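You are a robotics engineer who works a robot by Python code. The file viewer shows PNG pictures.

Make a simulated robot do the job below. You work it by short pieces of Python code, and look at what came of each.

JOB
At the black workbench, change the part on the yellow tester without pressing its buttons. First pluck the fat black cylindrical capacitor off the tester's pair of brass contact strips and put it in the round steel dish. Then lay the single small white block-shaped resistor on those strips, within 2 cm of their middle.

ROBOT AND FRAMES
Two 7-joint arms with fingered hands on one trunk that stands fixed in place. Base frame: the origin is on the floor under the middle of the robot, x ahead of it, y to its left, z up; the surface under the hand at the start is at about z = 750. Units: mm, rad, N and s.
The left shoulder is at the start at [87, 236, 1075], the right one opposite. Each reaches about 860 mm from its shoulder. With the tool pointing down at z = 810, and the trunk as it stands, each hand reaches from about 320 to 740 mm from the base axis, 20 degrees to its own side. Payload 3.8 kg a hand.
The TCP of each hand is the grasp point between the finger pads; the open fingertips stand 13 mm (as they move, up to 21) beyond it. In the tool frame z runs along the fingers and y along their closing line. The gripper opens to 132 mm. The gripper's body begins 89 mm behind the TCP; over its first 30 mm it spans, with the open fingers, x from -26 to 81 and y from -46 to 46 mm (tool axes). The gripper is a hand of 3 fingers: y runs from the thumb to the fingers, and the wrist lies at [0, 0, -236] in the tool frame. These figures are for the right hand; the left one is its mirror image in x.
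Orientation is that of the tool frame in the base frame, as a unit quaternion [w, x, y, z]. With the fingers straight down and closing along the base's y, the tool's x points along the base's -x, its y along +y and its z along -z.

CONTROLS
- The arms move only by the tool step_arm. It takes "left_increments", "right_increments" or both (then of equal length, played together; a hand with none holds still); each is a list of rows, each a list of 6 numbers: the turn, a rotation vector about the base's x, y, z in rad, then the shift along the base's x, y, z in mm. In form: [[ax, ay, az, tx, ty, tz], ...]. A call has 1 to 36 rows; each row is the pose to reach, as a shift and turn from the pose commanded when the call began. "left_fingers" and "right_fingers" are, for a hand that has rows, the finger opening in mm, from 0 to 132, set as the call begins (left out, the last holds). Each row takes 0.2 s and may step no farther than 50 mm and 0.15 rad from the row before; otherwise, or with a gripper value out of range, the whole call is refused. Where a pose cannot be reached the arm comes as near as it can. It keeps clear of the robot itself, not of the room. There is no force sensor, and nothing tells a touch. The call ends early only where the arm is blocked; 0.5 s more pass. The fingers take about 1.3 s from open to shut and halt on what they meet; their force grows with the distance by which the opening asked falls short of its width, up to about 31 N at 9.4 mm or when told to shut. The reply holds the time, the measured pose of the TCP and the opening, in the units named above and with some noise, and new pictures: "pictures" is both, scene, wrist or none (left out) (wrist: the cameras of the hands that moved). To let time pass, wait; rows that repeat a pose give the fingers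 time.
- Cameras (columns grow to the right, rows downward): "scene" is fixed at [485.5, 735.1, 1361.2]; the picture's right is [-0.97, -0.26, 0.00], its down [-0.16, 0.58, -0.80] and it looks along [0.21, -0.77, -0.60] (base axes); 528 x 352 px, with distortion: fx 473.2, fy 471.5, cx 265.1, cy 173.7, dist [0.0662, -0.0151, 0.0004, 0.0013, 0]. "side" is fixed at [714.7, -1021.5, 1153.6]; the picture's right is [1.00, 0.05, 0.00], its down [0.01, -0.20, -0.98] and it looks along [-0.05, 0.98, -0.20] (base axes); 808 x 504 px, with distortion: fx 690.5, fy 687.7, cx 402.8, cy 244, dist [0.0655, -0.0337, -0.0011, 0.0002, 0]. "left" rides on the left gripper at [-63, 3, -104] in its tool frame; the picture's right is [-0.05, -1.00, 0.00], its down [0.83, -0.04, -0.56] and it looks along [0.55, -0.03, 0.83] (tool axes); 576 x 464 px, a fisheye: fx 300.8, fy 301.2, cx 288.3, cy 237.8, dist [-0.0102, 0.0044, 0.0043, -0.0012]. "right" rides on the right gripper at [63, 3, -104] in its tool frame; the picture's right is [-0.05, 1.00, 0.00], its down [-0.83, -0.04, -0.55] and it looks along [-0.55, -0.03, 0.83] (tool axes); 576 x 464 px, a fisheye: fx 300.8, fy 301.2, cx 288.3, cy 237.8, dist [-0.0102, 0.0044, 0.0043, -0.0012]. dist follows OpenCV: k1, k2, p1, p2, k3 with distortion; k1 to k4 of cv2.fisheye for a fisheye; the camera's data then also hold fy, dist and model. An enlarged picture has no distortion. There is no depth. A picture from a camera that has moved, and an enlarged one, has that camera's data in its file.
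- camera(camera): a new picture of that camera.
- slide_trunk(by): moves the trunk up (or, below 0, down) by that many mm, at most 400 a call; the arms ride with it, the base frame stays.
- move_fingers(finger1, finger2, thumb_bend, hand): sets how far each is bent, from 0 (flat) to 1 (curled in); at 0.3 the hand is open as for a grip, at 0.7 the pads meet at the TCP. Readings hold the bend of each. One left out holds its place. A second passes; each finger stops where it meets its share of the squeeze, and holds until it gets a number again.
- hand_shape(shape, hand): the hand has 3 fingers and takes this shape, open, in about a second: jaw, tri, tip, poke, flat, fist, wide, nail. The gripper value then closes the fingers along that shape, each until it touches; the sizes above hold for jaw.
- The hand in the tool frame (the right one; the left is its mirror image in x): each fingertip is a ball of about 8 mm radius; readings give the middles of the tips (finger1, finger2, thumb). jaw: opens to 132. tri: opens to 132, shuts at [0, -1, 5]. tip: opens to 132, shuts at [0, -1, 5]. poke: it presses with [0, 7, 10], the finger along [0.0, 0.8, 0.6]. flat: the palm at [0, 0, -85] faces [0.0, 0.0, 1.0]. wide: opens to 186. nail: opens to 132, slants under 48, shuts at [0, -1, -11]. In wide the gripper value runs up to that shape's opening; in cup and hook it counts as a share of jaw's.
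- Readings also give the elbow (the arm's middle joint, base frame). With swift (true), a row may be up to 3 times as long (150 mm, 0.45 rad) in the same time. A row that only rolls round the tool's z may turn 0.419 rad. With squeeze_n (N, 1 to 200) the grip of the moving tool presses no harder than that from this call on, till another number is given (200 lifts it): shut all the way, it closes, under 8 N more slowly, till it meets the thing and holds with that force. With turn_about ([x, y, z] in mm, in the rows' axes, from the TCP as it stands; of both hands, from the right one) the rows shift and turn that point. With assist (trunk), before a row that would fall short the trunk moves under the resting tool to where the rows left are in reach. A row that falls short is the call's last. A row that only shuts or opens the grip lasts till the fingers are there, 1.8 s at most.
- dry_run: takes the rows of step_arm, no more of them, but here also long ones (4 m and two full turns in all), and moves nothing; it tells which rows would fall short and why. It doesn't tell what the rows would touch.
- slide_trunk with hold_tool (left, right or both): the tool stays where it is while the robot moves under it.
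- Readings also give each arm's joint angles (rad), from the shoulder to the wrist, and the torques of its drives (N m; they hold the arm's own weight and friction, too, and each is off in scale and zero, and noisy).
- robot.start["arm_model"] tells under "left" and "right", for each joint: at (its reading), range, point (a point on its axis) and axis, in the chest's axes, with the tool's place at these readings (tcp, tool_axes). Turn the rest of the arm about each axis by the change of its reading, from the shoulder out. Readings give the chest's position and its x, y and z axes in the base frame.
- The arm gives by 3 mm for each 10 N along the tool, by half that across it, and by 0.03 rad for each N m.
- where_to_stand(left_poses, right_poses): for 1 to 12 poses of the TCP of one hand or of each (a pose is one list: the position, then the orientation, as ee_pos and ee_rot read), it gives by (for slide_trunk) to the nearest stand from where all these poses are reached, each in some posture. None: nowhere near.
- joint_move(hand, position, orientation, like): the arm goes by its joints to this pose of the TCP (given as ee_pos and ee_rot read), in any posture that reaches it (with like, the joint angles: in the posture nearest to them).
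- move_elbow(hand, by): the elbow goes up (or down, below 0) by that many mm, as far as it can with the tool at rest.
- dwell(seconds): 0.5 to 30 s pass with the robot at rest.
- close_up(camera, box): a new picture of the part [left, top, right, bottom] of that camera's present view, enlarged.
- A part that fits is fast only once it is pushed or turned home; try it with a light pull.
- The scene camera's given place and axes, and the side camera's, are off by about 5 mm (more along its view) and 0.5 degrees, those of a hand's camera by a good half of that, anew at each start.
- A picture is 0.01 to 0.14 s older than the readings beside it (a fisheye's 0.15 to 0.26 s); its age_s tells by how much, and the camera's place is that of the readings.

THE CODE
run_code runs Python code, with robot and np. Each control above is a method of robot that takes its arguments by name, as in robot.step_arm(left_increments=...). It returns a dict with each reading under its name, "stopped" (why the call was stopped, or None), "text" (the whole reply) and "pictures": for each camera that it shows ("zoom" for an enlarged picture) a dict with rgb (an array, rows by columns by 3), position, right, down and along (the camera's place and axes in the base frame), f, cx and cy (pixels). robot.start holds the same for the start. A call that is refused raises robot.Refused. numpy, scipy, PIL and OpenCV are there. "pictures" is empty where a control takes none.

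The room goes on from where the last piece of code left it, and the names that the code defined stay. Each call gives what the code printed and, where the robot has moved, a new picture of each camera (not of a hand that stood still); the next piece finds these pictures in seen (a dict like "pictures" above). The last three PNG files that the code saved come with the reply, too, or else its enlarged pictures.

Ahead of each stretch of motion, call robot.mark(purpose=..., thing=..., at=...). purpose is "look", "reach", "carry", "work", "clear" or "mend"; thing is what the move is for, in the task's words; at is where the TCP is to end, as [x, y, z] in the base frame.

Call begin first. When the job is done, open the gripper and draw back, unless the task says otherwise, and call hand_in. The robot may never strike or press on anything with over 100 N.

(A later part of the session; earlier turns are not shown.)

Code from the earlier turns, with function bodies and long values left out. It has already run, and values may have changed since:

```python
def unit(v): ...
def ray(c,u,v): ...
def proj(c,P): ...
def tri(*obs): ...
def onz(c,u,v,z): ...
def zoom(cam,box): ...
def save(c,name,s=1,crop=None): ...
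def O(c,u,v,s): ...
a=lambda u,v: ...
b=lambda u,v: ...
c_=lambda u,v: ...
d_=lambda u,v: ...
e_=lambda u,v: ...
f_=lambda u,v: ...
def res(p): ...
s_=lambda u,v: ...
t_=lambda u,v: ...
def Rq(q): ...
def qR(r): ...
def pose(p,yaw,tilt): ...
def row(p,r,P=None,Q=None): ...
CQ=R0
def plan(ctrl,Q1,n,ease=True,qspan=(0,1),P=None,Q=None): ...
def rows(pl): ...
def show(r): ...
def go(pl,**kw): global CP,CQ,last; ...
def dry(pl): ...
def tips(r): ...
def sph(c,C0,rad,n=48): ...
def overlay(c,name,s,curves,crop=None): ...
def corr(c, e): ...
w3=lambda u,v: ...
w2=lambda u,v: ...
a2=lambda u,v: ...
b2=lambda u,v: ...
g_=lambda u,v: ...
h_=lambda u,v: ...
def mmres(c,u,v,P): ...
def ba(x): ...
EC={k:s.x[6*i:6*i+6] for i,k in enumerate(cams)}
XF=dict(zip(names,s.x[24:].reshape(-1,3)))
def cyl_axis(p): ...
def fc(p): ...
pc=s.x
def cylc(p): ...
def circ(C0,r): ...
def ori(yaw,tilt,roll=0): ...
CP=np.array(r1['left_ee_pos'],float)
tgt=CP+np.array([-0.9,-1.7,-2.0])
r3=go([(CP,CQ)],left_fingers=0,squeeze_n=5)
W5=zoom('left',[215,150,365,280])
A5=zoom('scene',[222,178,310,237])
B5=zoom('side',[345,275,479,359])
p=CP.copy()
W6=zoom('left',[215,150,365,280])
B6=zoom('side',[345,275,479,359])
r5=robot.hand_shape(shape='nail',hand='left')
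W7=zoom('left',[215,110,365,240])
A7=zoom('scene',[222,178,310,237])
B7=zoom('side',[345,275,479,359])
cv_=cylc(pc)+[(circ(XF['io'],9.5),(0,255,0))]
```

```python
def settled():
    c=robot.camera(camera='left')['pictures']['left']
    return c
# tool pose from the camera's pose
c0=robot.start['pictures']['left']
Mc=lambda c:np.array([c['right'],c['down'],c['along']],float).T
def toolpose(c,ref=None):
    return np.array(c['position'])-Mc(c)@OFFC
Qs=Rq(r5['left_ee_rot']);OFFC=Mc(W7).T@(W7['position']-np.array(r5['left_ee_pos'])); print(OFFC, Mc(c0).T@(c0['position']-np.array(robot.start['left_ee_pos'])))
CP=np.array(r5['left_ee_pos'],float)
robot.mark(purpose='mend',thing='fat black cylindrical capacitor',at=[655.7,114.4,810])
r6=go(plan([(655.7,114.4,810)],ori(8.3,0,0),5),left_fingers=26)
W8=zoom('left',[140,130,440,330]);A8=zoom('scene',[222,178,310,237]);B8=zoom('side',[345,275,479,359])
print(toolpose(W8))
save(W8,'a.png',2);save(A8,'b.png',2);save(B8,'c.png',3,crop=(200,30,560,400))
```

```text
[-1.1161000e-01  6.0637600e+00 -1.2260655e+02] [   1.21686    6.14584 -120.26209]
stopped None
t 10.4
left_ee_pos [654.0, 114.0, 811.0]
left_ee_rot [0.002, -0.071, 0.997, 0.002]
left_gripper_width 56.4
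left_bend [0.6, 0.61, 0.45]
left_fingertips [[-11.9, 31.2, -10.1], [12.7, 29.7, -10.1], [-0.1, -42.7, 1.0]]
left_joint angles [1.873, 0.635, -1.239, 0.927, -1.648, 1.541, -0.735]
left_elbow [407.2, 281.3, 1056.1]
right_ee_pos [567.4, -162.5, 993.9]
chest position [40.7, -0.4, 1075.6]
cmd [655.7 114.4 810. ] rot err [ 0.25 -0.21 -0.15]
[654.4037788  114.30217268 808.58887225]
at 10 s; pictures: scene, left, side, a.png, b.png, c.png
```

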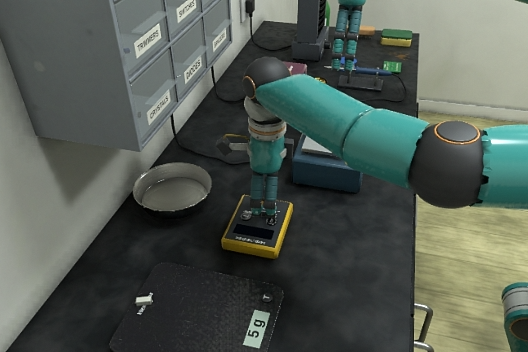

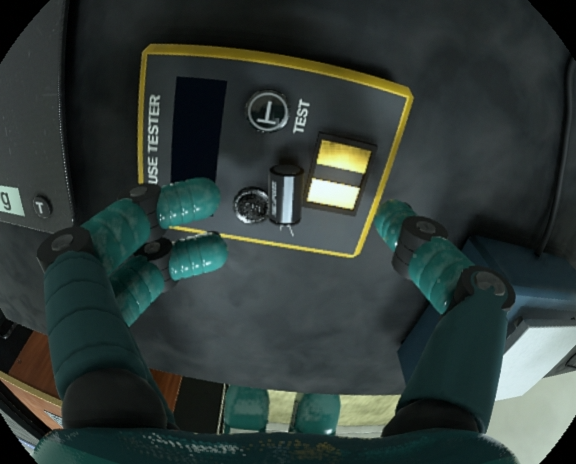

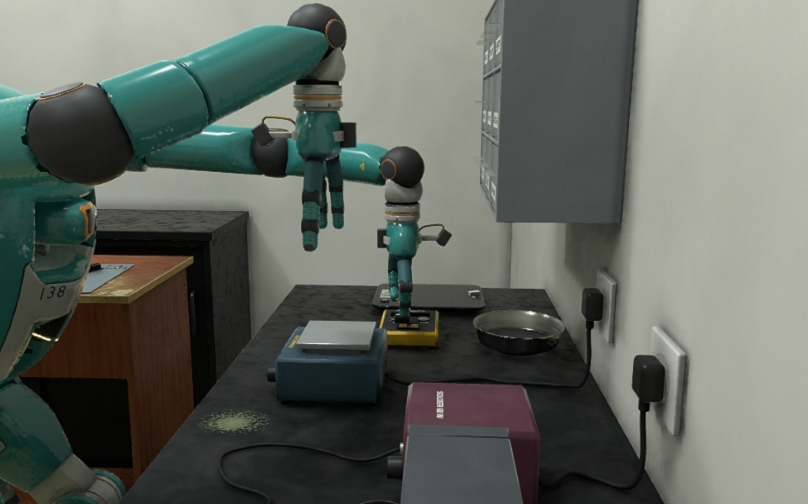

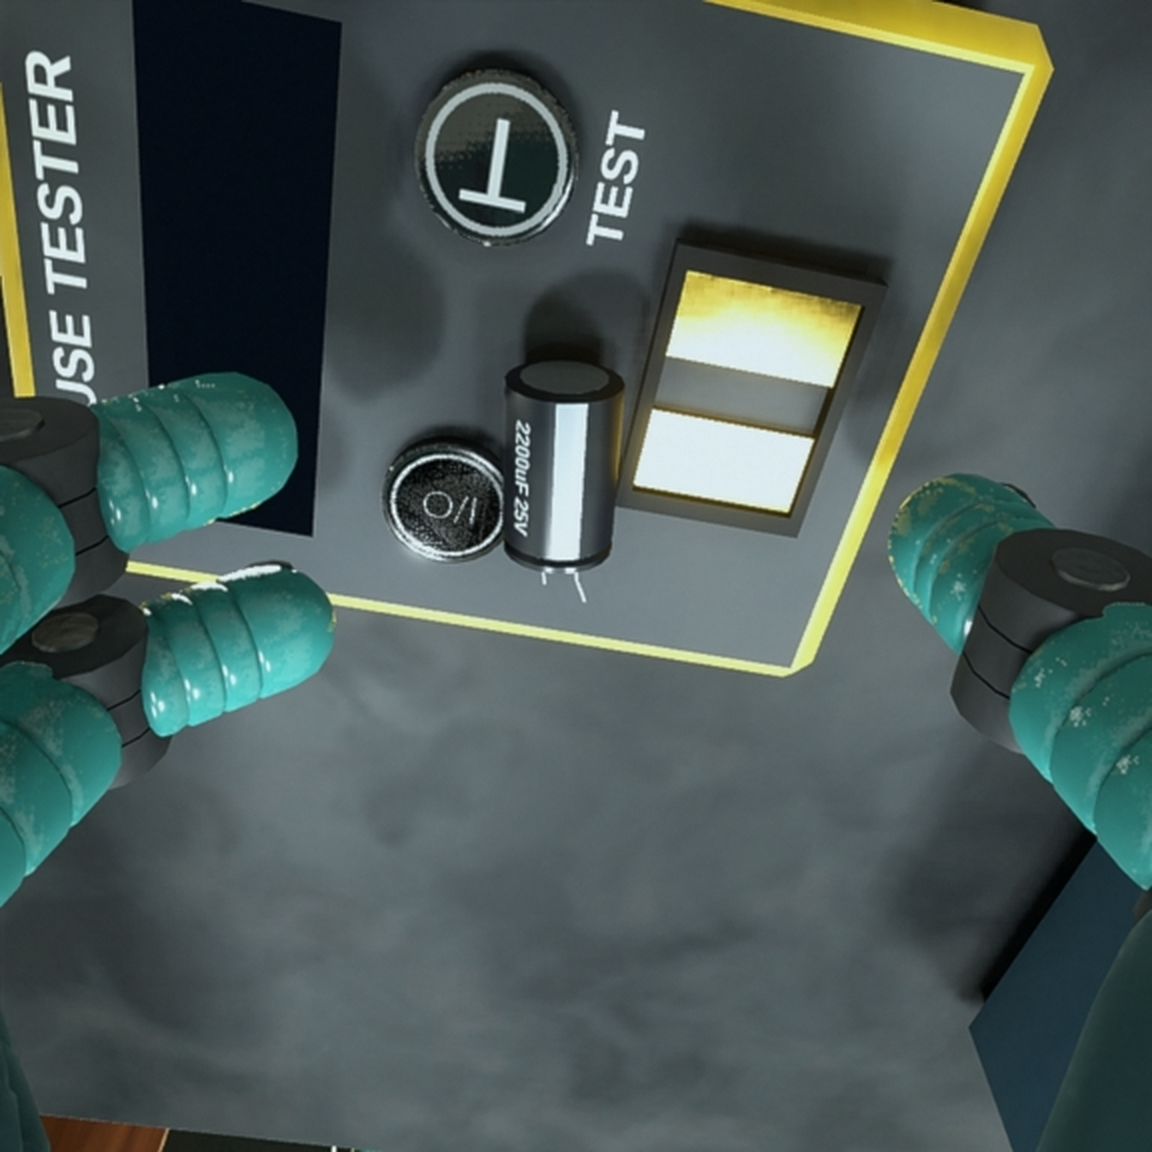

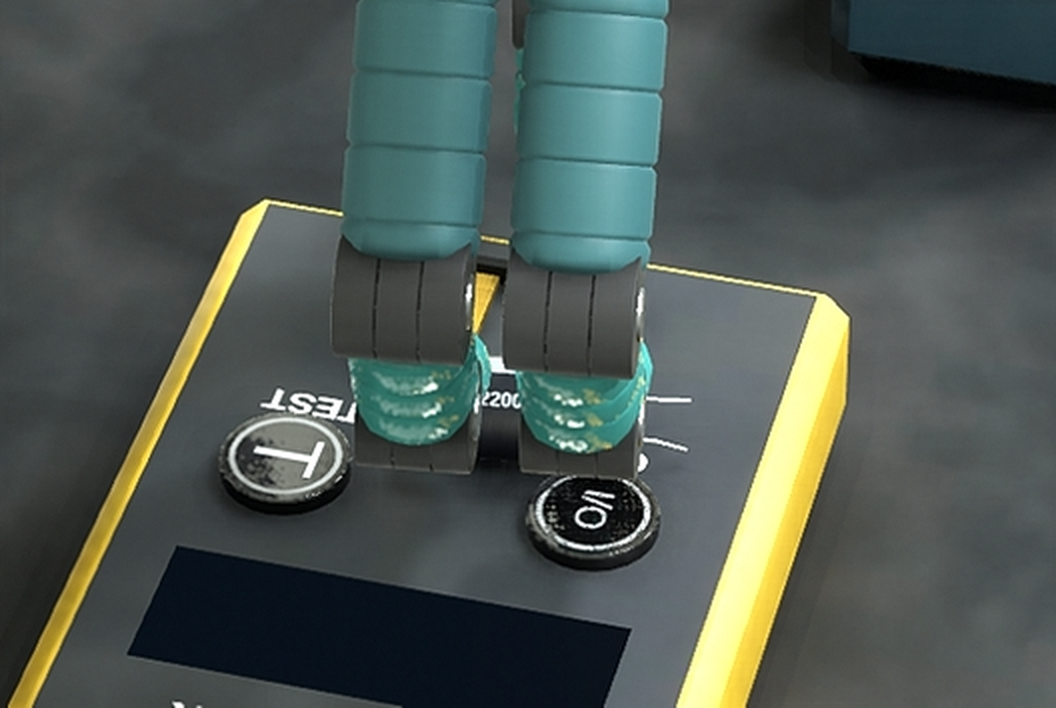

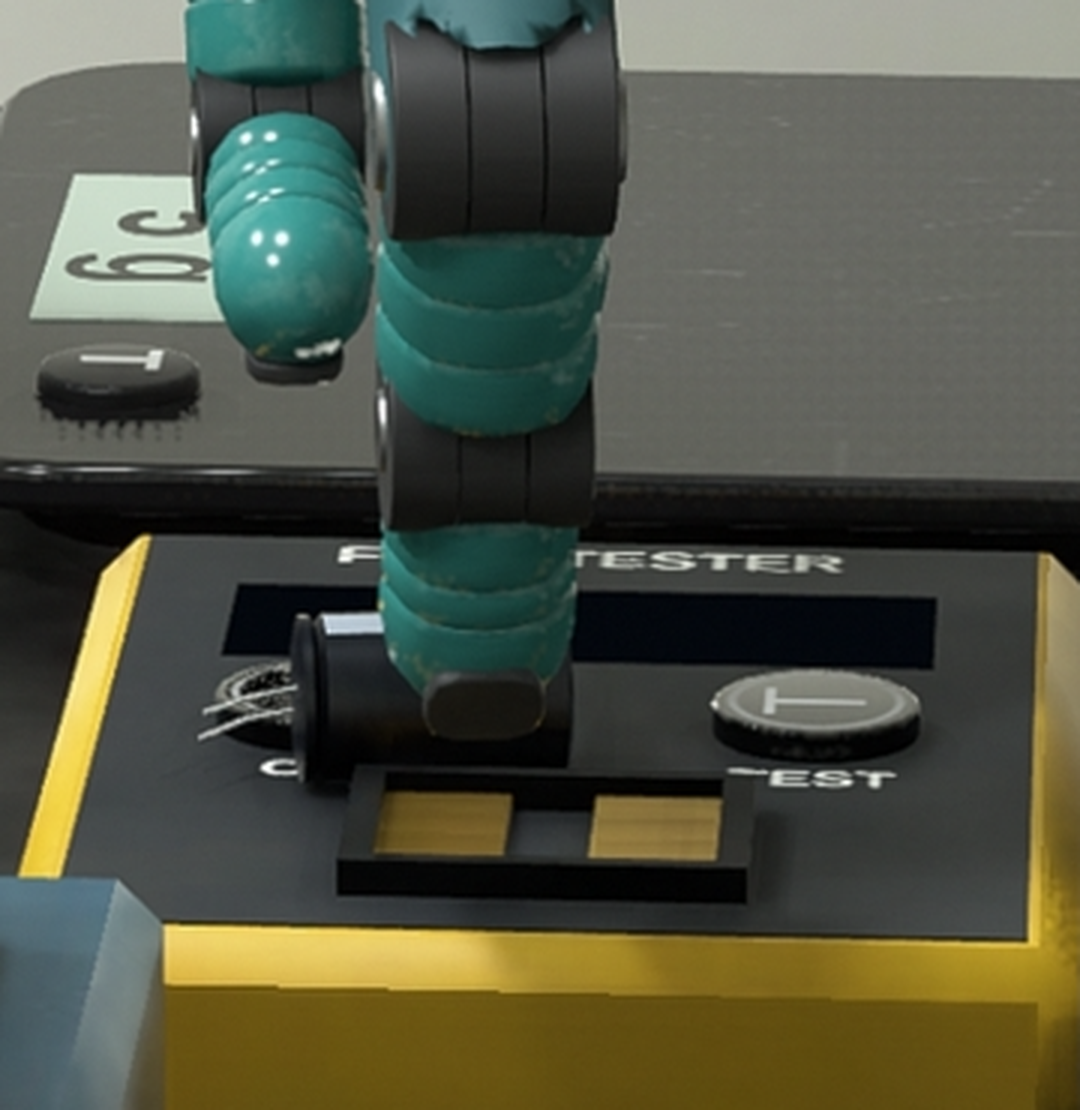

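```python
robot.mark(purpose='mend',thing='fat black cylindrical capacitor',at=[655.7,114.4,802])
r7=go(plan([(655.7,114.4,802)],ori(8.3,0,0),4))
W8=zoom('left',[170,130,400,300]);A8=zoom('scene',[222,178,310,237]);B8=zoom('side',[345,275,479,359])
print(toolpose(W8))
save(W8,'a.png',2);save(A8,'b.png',2);save(B8,'c.png',3,crop=(200,30,560,400))
```

```text
stopped None
t 11.8
left_ee_pos [655.1, 114.5, 803.6]
left_ee_rot [0.002, -0.071, 0.997, 0.003]
left_gripper_width 26.3
left_bend [0.67, 0.68, 0.51]
left_fingertips [[-12.1, 21.0, -10.6], [12.4, 20.5, -10.5], [0.3, -22.5, -11.6]]
left_joint angles [1.862, 0.628, -1.243, 0.918, -1.653, 1.527, -0.738]
left_elbow [407.7, 281.3, 1050.8]
right_ee_pos [567.4, -162.4, 993.9]
chest position [40.7, -0.4, 1075.6]
cmd [655.7 114.4 802. ] rot err [ 0.36 -0.2  -0.15]
[654.76184714 113.14078091 802.36853262]
at 12 s; pictures: scene, left, side, a.png, b.png, c.png
```

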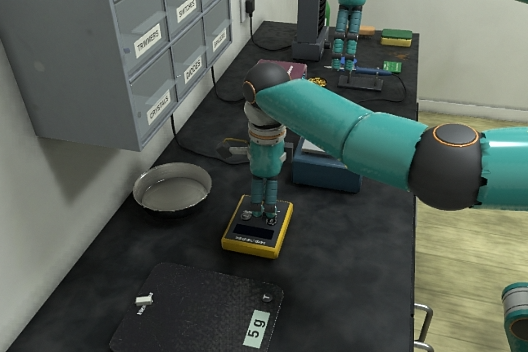

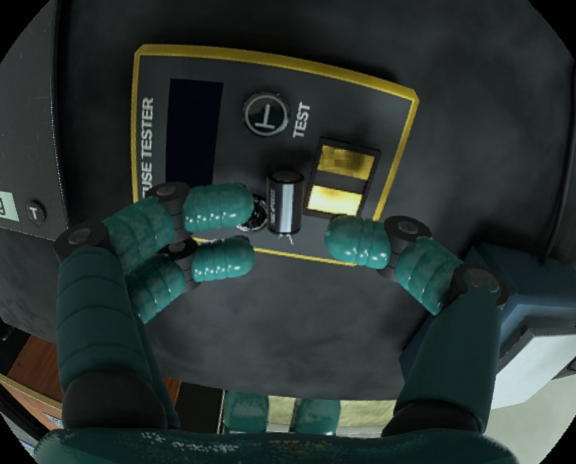

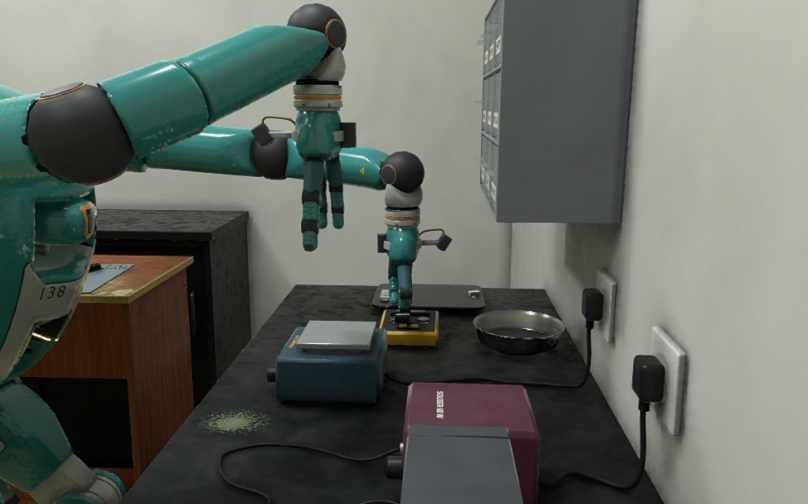

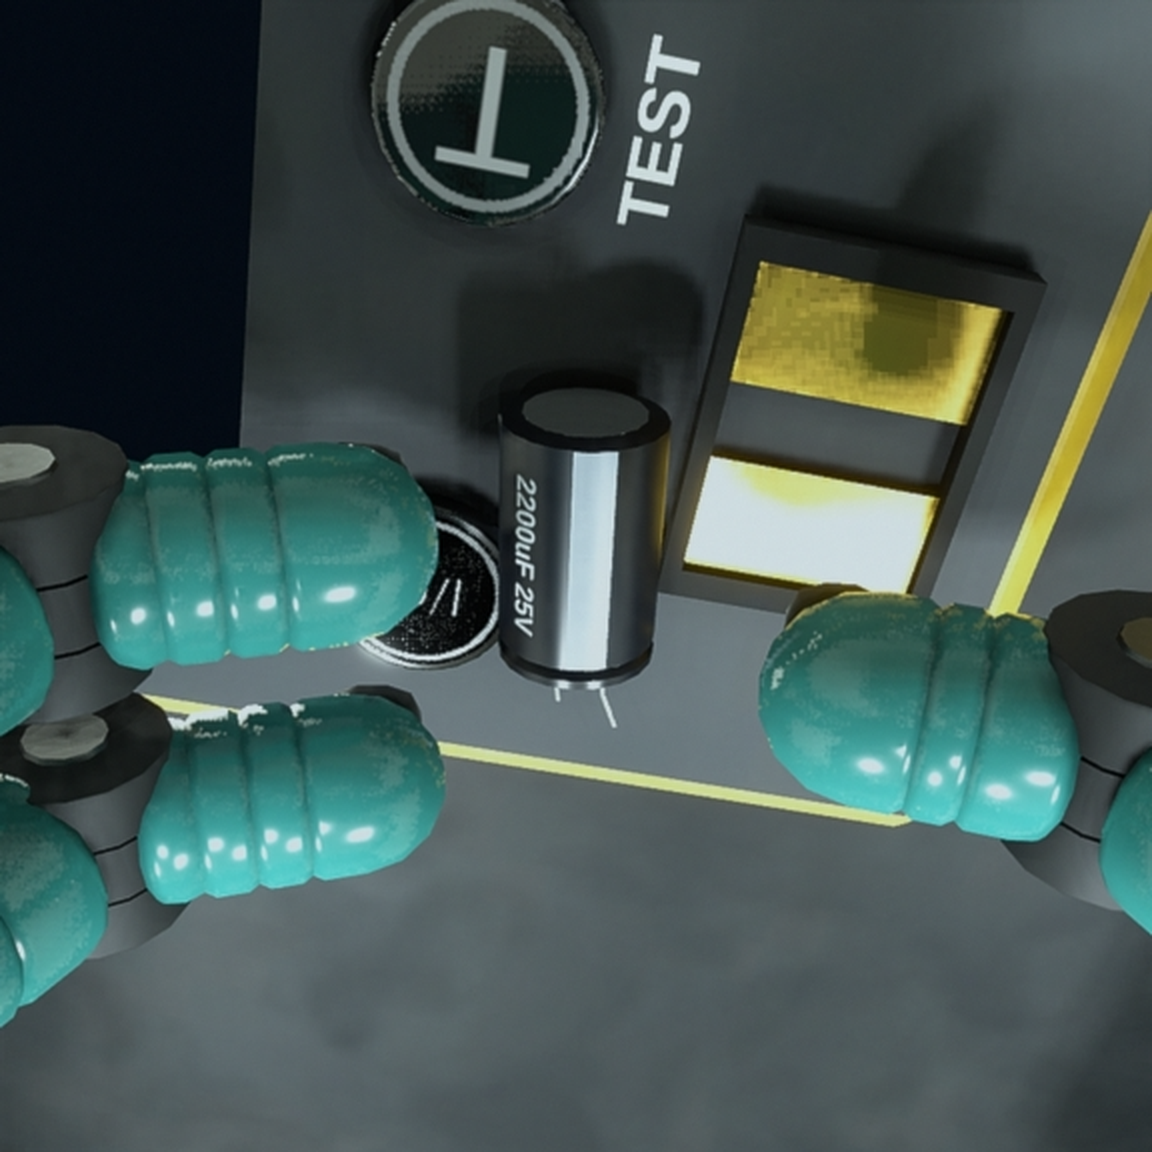

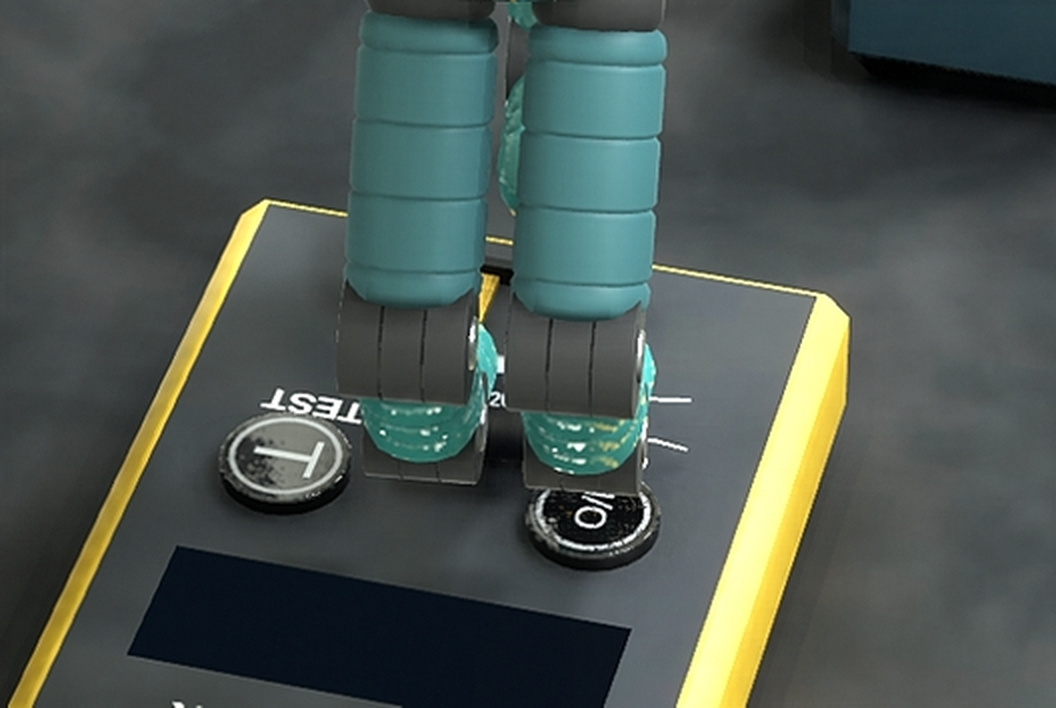

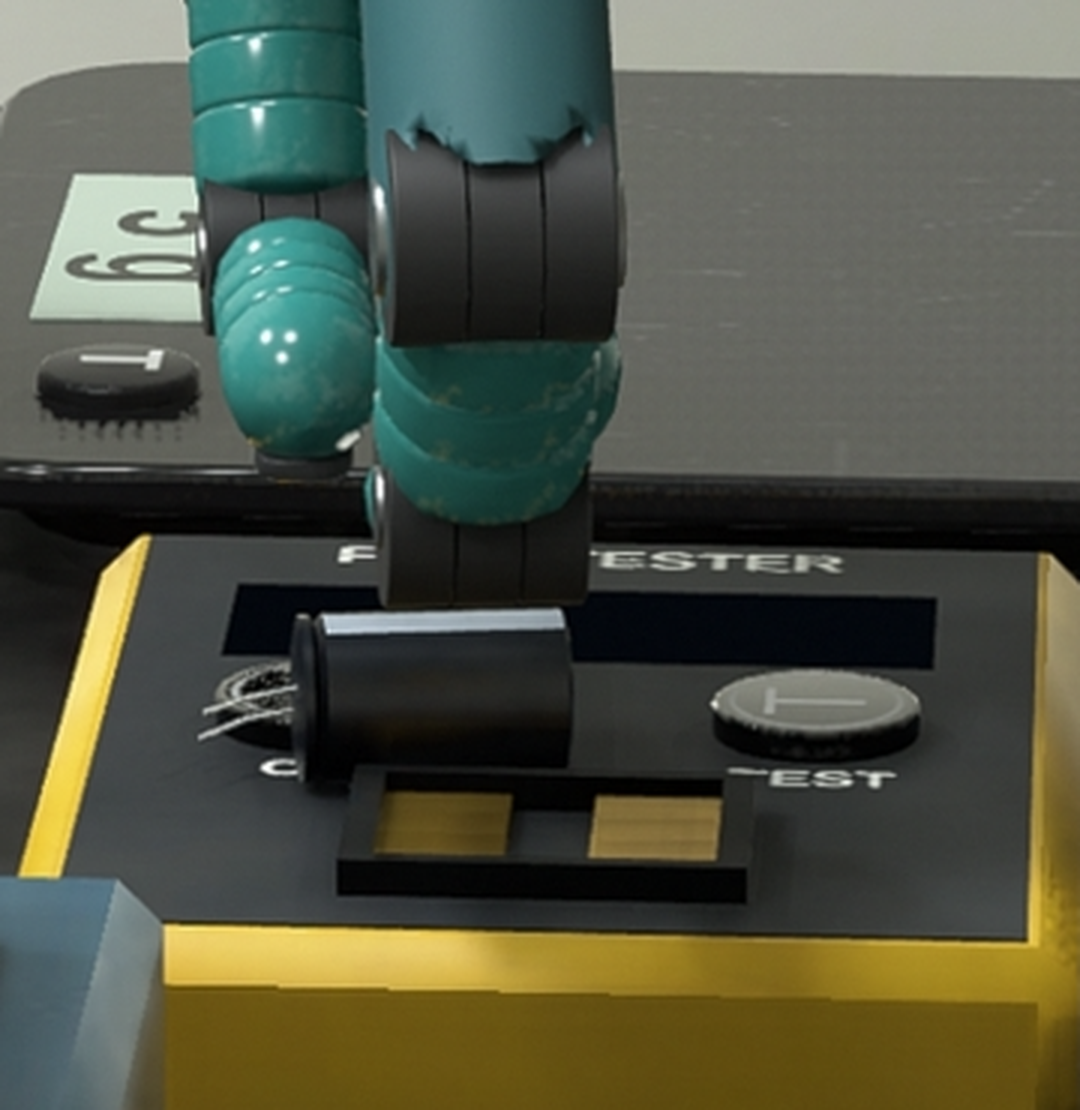

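```python
Wc=corr(W8,EC['L']); w8=lambda u,v:O(Wc,u,v,2)
f1=onz(*w8(334,546),813.7);f2=onz(*w8(355,786),813.7);th=onz(*w8(869,702),814.6)
e1=onz(*w8(585,421),788.3);e2=onz(*w8(576,651),788.3)
print(f1,f2,th,e1,e2,np.linalg.norm(e1-e2),np.degrees(np.arctan2(*(e1-e2)[1::-1])),'hand yaw',np.degrees(np.arctan2(*(f1-f2)[1::-1])))
print('frame',onz(*w8(746,217),783.9),onz(*w8(1045,281),783.9),'test',onz(*w8(488,105),783.2))
a_=unit(e1-e2);n_=np.array([-a_[1],a_[0],0]);cc=(e1+e2)/2
for t in(f1,f2,th): print(((t-cc)@a_).round(1),((t-cc)@n_).round(1))
```

```text
[663.9 134.2 813.7] [640.7 130.4 813.7] [658.5  89.2 814.6] [667.5 115.2 788.3] [642.5 111.4 788.3] 25.287150887357793 8.642802580004526 hand yaw 9.302054711298805
frame [687.4 104.5 783.9] [687.2  76.3 783.9] test [692.1 128.4 783.2]
11.9 19.3
-11.6 19.1
-0.2 -24.4
at 12 s; pictures: none, as the robot has not moved
```

```python
tgt=CP+np.array([-0.3,1.6,-19.3])
robot.mark(purpose='mend',thing='fat black cylindrical capacitor',at=[float(x) for x in tgt])
r8=go(plan([tgt+[0,0,10],tgt],ori(8.3,0,0),4))
W9=zoom('left',[190,160,380,300]);A9=zoom('scene',[222,178,310,237]);B9=zoom('side',[345,275,479,359])
print(toolpose(W9))
save(W9,'a.png',2);save(A9,'b.png',2);save(B9,'c.png',3,crop=(200,30,560,400))
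```

```text
stopped None
t 12.8
left_ee_pos [654.4, 114.1, 783.3]
left_ee_rot [0.002, -0.071, 0.997, 0.003]
left_gripper_width 26.3
left_bend [0.67, 0.67, 0.51]
left_fingertips [[-12.1, 21.0, -10.6], [12.4, 20.5, -10.5], [0.3, -22.5, -11.6]]
left_joint angles [1.836, 0.616, -1.251, 0.908, -1.663, 1.497, -0.744]
left_elbow [406.3, 278.2, 1044.1]
right_ee_pos [567.4, -162.5, 993.9]
chest position [40.7, -0.4, 1075.6]
cmd [655.4 116.  782.7] rot err [ 0.36 -0.2  -0.15]
[654.89150064 114.50703485 781.520137  ]
at 13 s; pictures: scene, left, side, a.png, b.png, c.png
```

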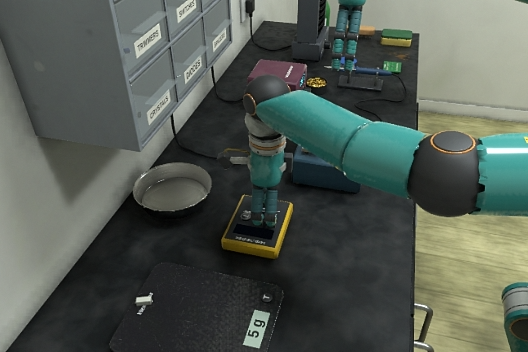

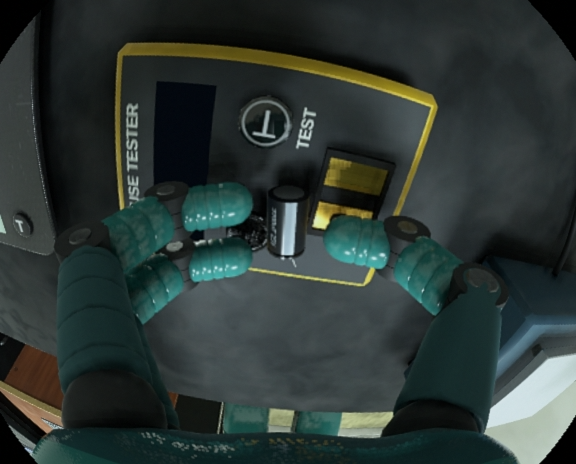

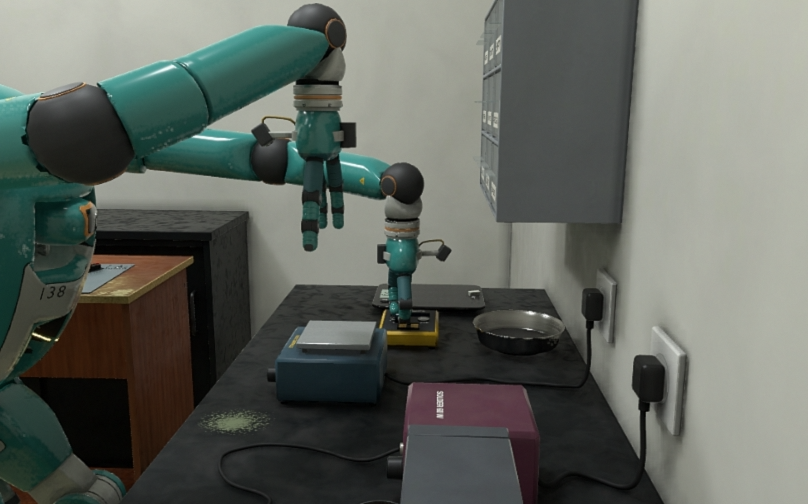

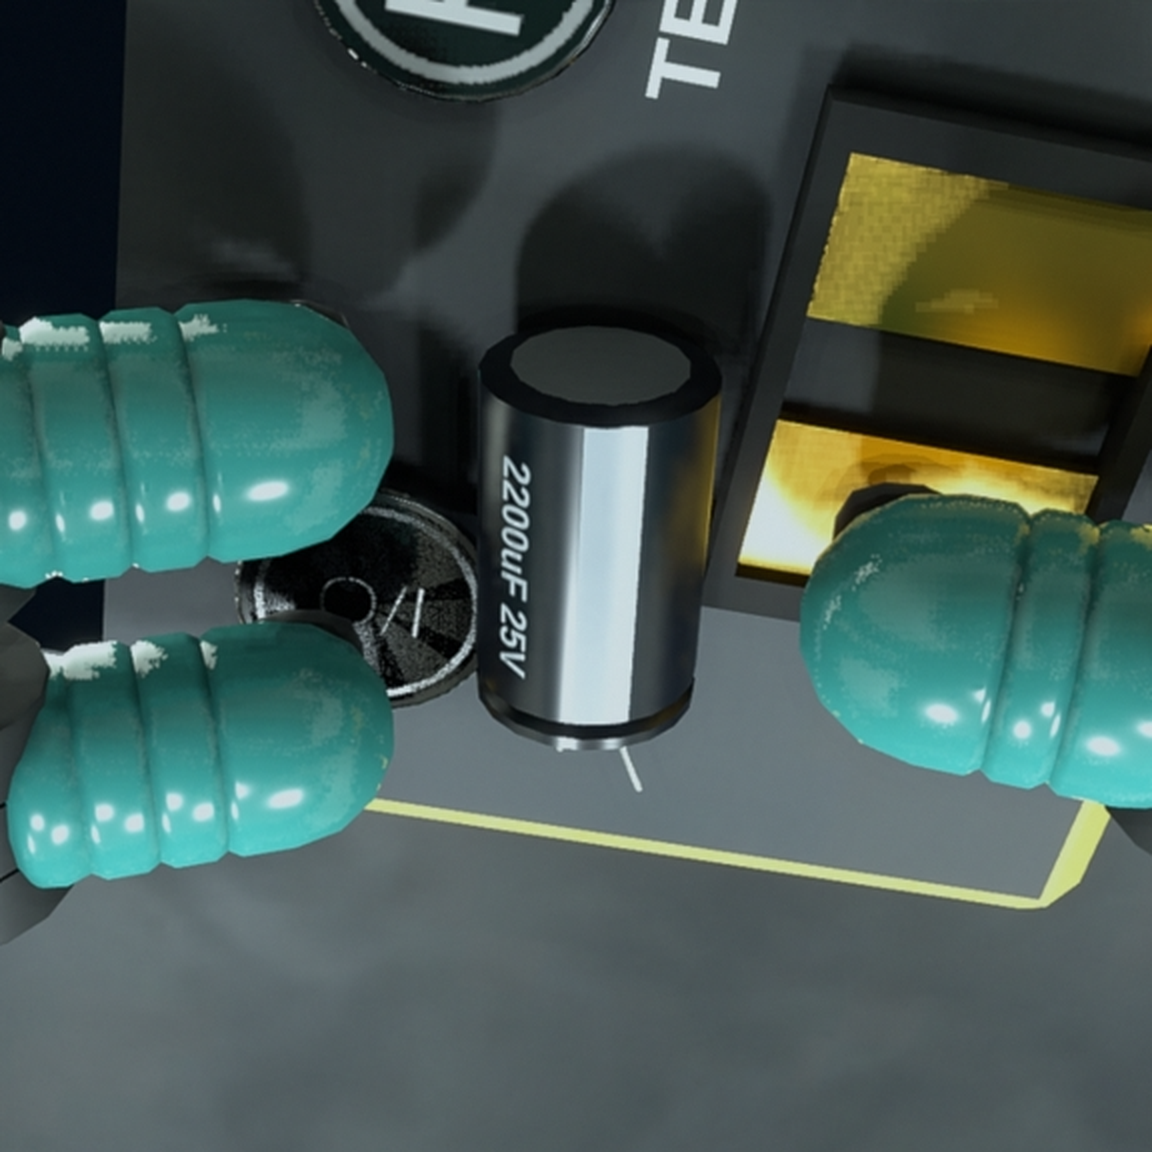

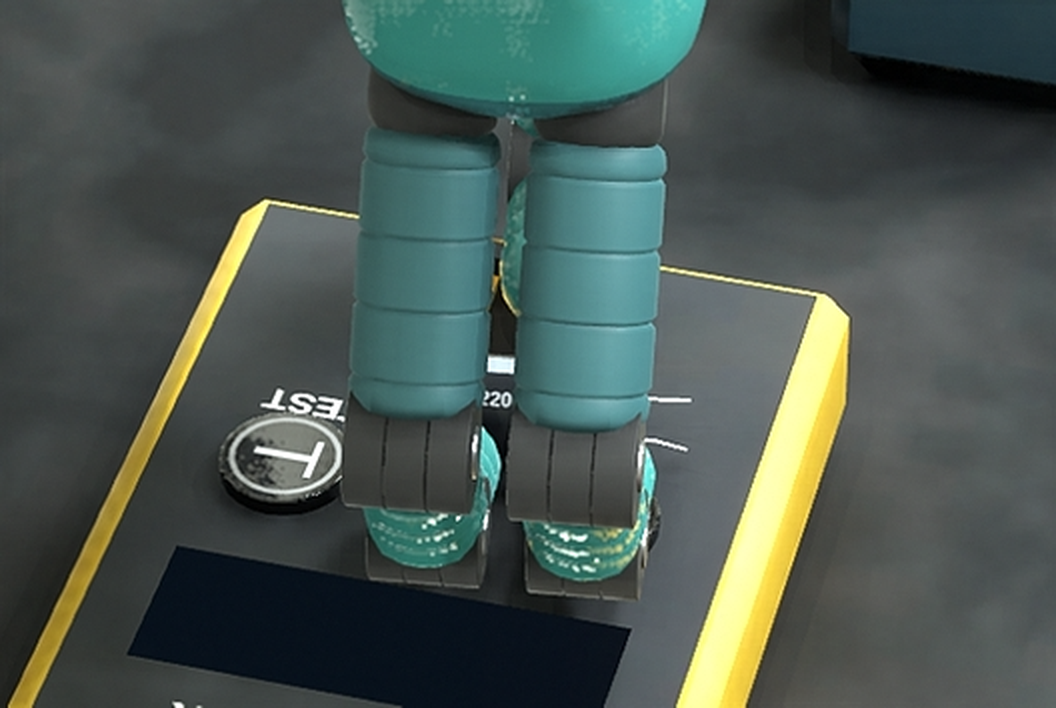

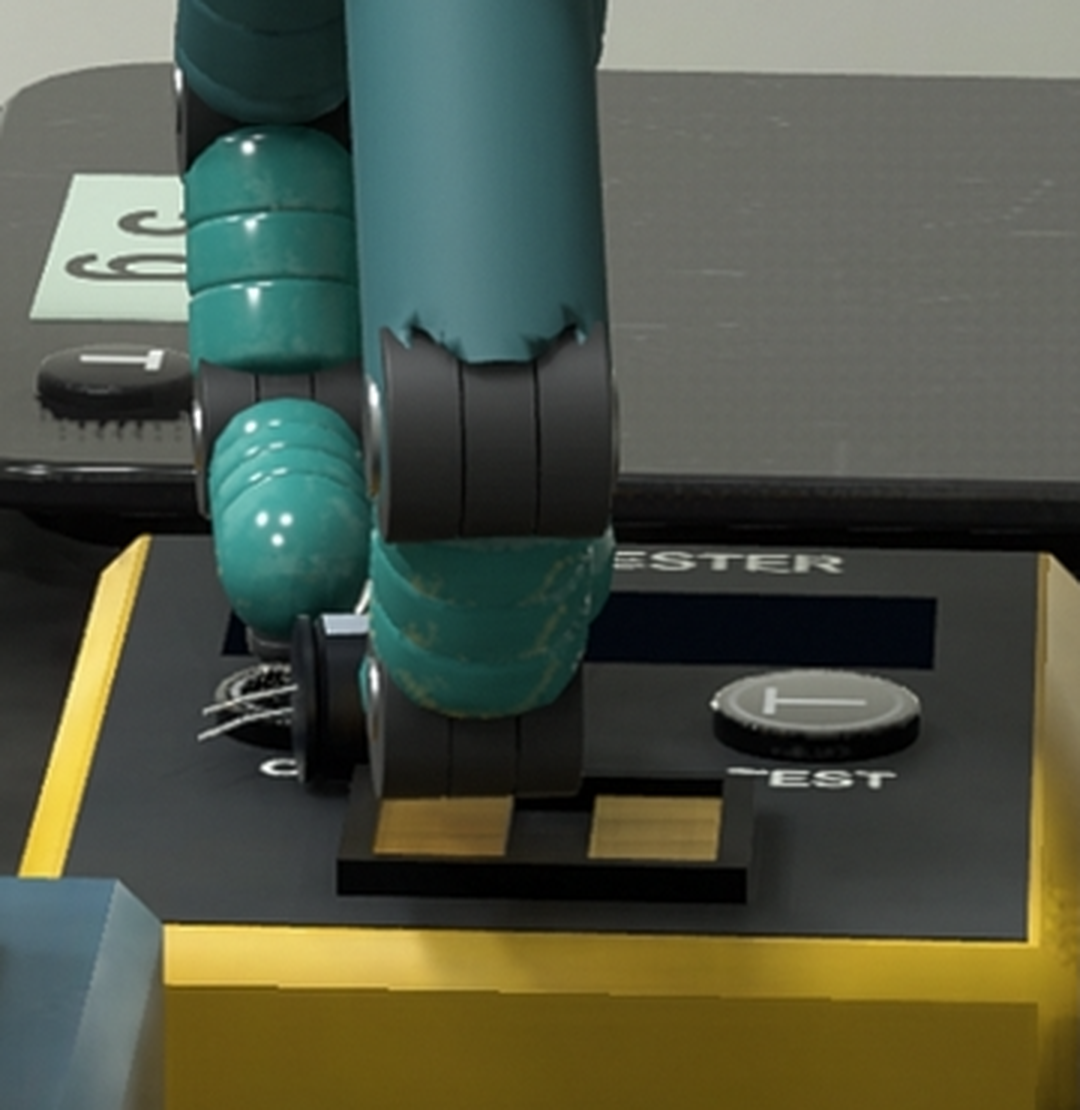

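```python
tgt=CP+np.array([0.4,0,-1.7])
robot.mark(purpose='mend',thing='fat black cylindrical capacitor',at=[float(x) for x in tgt])
r=go(plan([tgt],CQ,1))
B9=zoom('side',[345,275,479,359]);save(B9,'b.png',3,crop=(200,30,560,400))
r9=go([(CP,CQ)],left_fingers=0,squeeze_n=5)
W10=zoom('left',[190,160,380,300]);B10=zoom('side',[345,275,479,359])
save(W10,'a.png',2);save(B10,'c.png',3,crop=(200,30,560,400))
```

```text
stopped None
t 13.3
left_ee_pos [655.3, 115.3, 781.5]
left_ee_rot [0.002, -0.071, 0.997, 0.003]
left_gripper_width 26.3
left_bend [0.67, 0.67, 0.51]
left_fingertips [[-12.1, 21.0, -10.6], [12.4, 20.5, -10.5], [0.3, -22.5, -11.6]]
left_joint angles [1.834, 0.613, -1.251, 0.897, -1.665, 1.494, -0.75]
left_elbow [403.2, 278.1, 1044.2]
right_ee_pos [567.4, -162.4, 993.9]
chest position [40.8, -0.4, 1075.6]
cmd [655.8 116.  781. ] rot err [ 0.36 -0.2  -0.15]
stopped None
t 14.7
left_ee_pos [655.3, 115.3, 781.6]
left_ee_rot [0.002, -0.071, 0.997, 0.003]
left_gripper_width 11.7
left_bend [0.73, 0.72, 0.55]
left_fingertips [[-11.8, 11.9, -11.2], [12.2, 13.3, -11.5], [-0.2, -15.3, -13.1]]
left_joint angles [1.834, 0.613, -1.251, 0.899, -1.665, 1.494, -0.749]
left_elbow [404.7, 278.7, 1043.4]
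right_ee_pos [567.3, -162.4, 993.9]
chest position [40.7, -0.4, 1075.6]
cmd [655.8 116.  781. ] rot err [ 0.36 -0.2  -0.15]
at 15 s; pictures: scene, left, side, b.png, a.png, c.png
```

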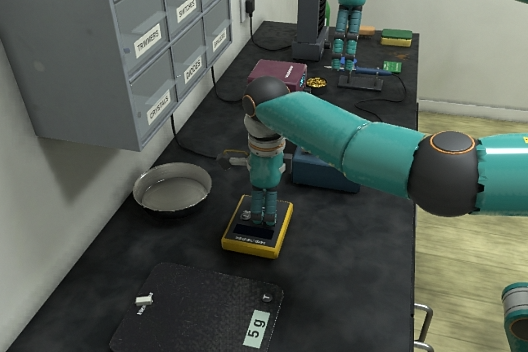

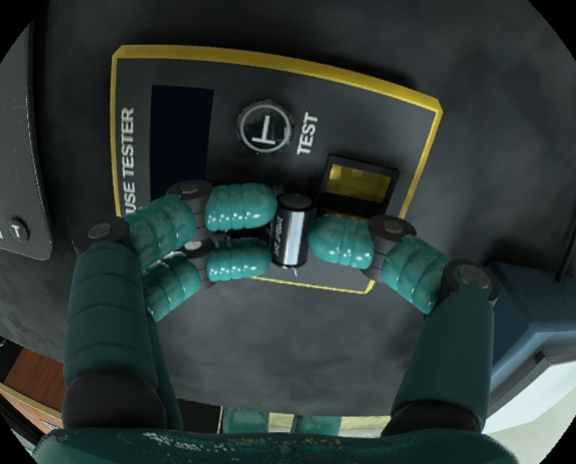

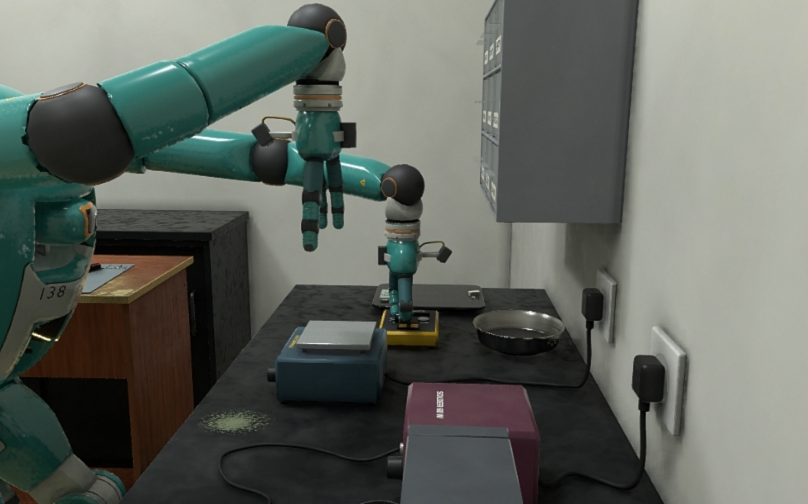

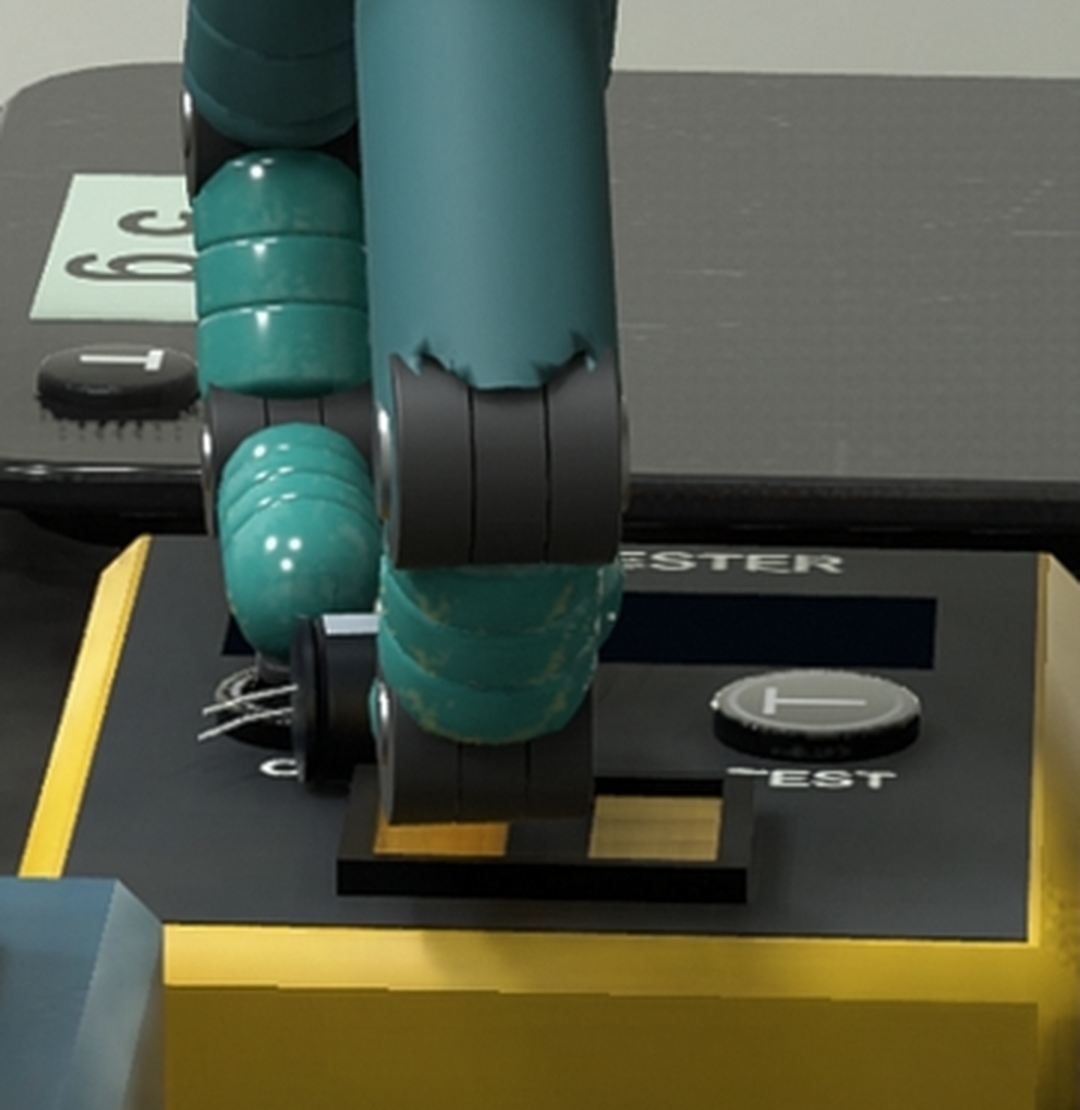

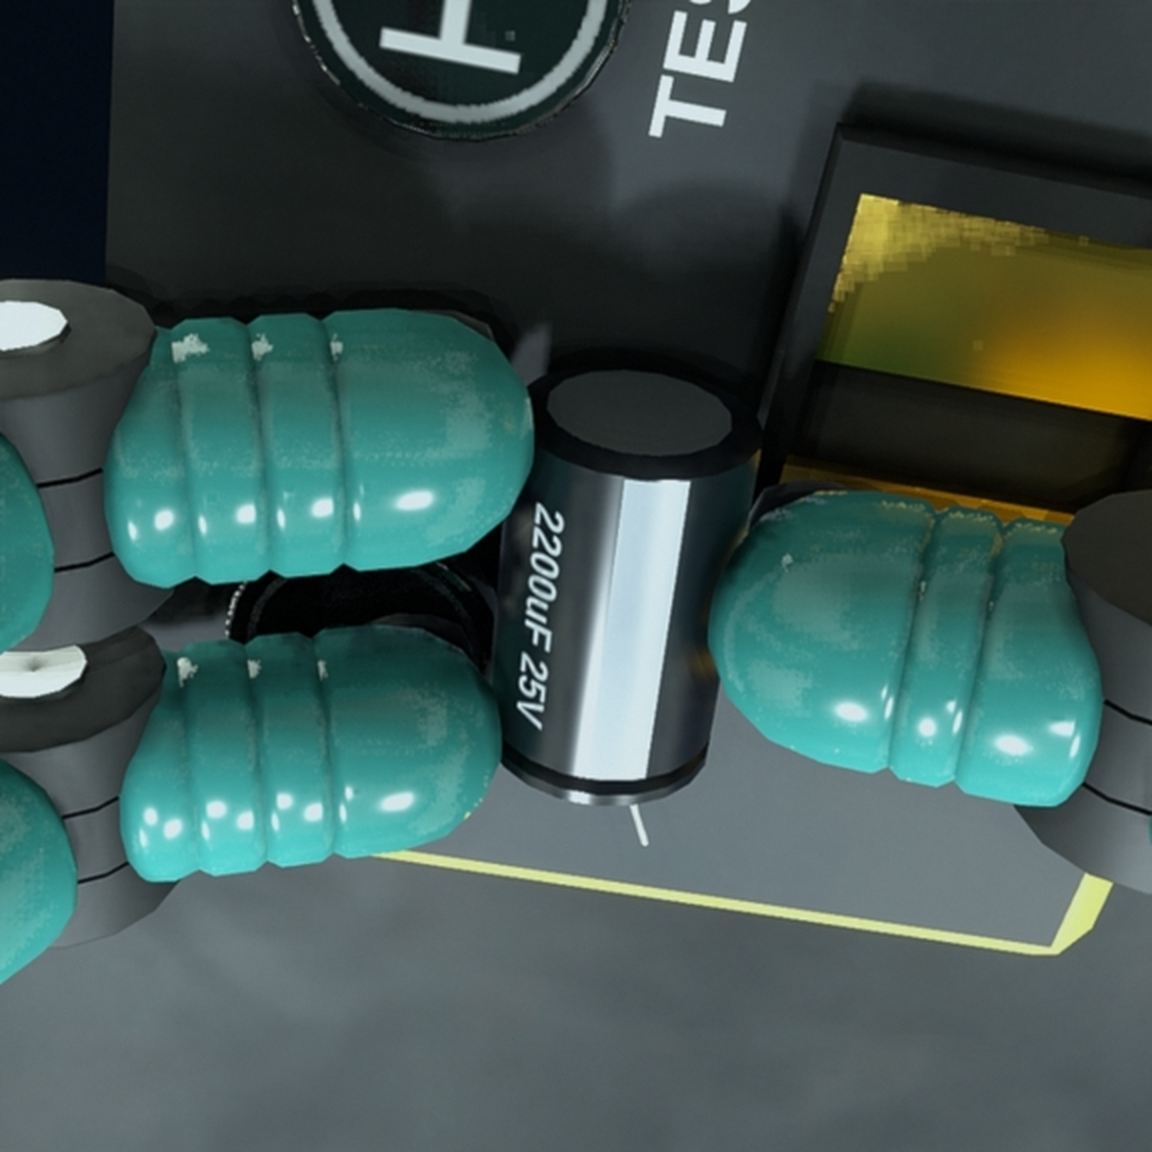

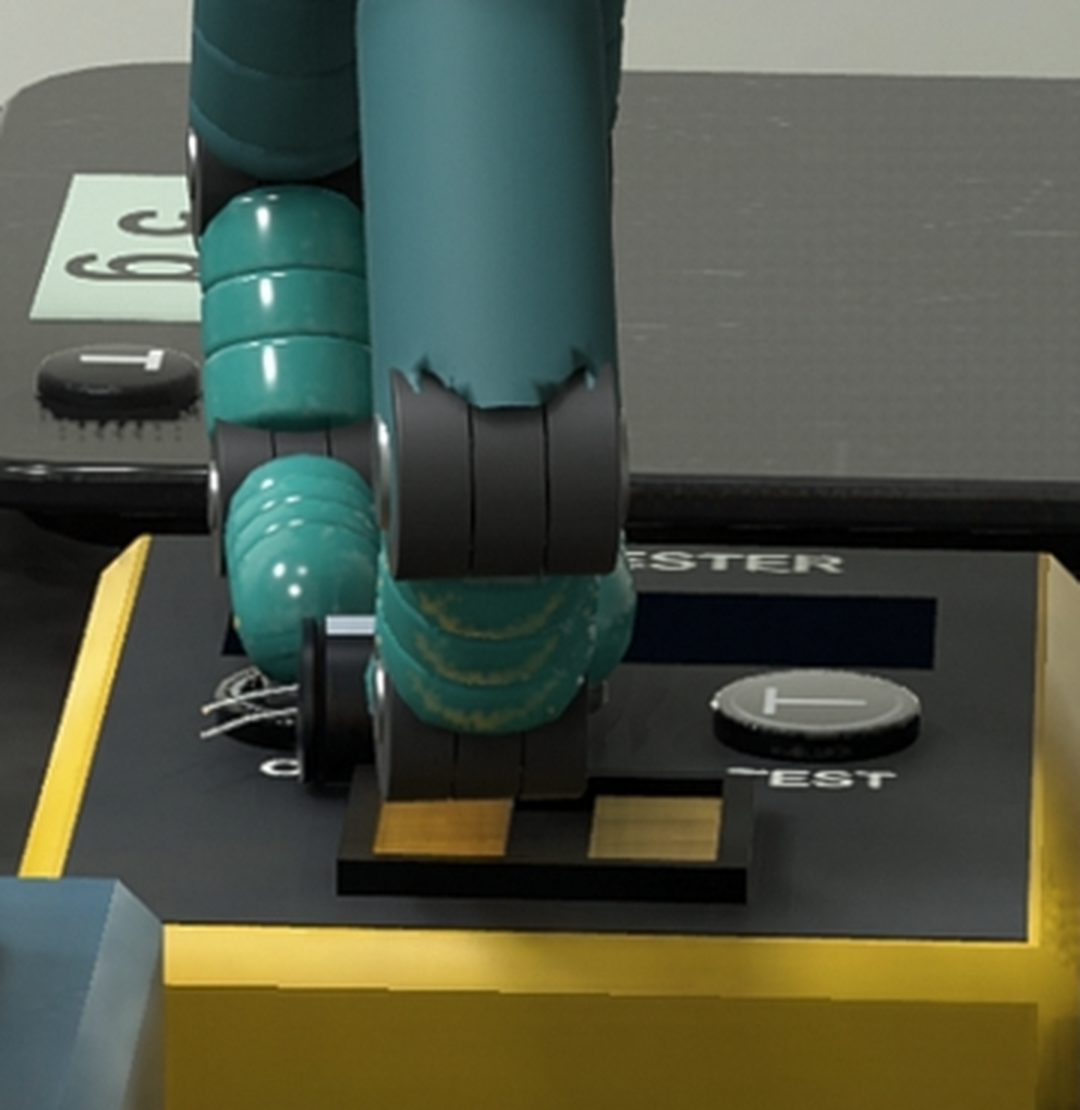

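```python
robot.mark(purpose='carry',thing='fat black cylindrical capacitor',at=[655.5,115,806])
p=CP.copy()
r10=go([(p+[0,0,z],CQ) for z in(4,11,18,25)])
W11=zoom('left',[190,160,380,300]);B11=zoom('side',[345,275,479,359])
save(W11,'a.png',2);save(B11,'c.png',3,crop=(200,30,560,400))
```

```text
stopped None
t 15.9
left_ee_pos [655.5, 115.4, 806.6]
left_ee_rot [0.002, -0.071, 0.997, 0.002]
left_gripper_width 10.4
left_bend [0.73, 0.72, 0.56]
left_fingertips [[-11.8, 11.9, -11.2], [12.2, 13.3, -11.5], [-0.3, -15.6, -11.6]]
left_joint angles [1.868, 0.634, -1.241, 0.92, -1.649, 1.532, -0.74]
left_elbow [406.9, 279.9, 1057.2]
right_ee_pos [567.4, -162.4, 993.9]
chest position [40.7, -0.4, 1075.6]
cmd [655.8 116.  806. ] rot err [ 0.25 -0.21 -0.15]
at 16 s; pictures: scene, left, side, a.png, c.png
```

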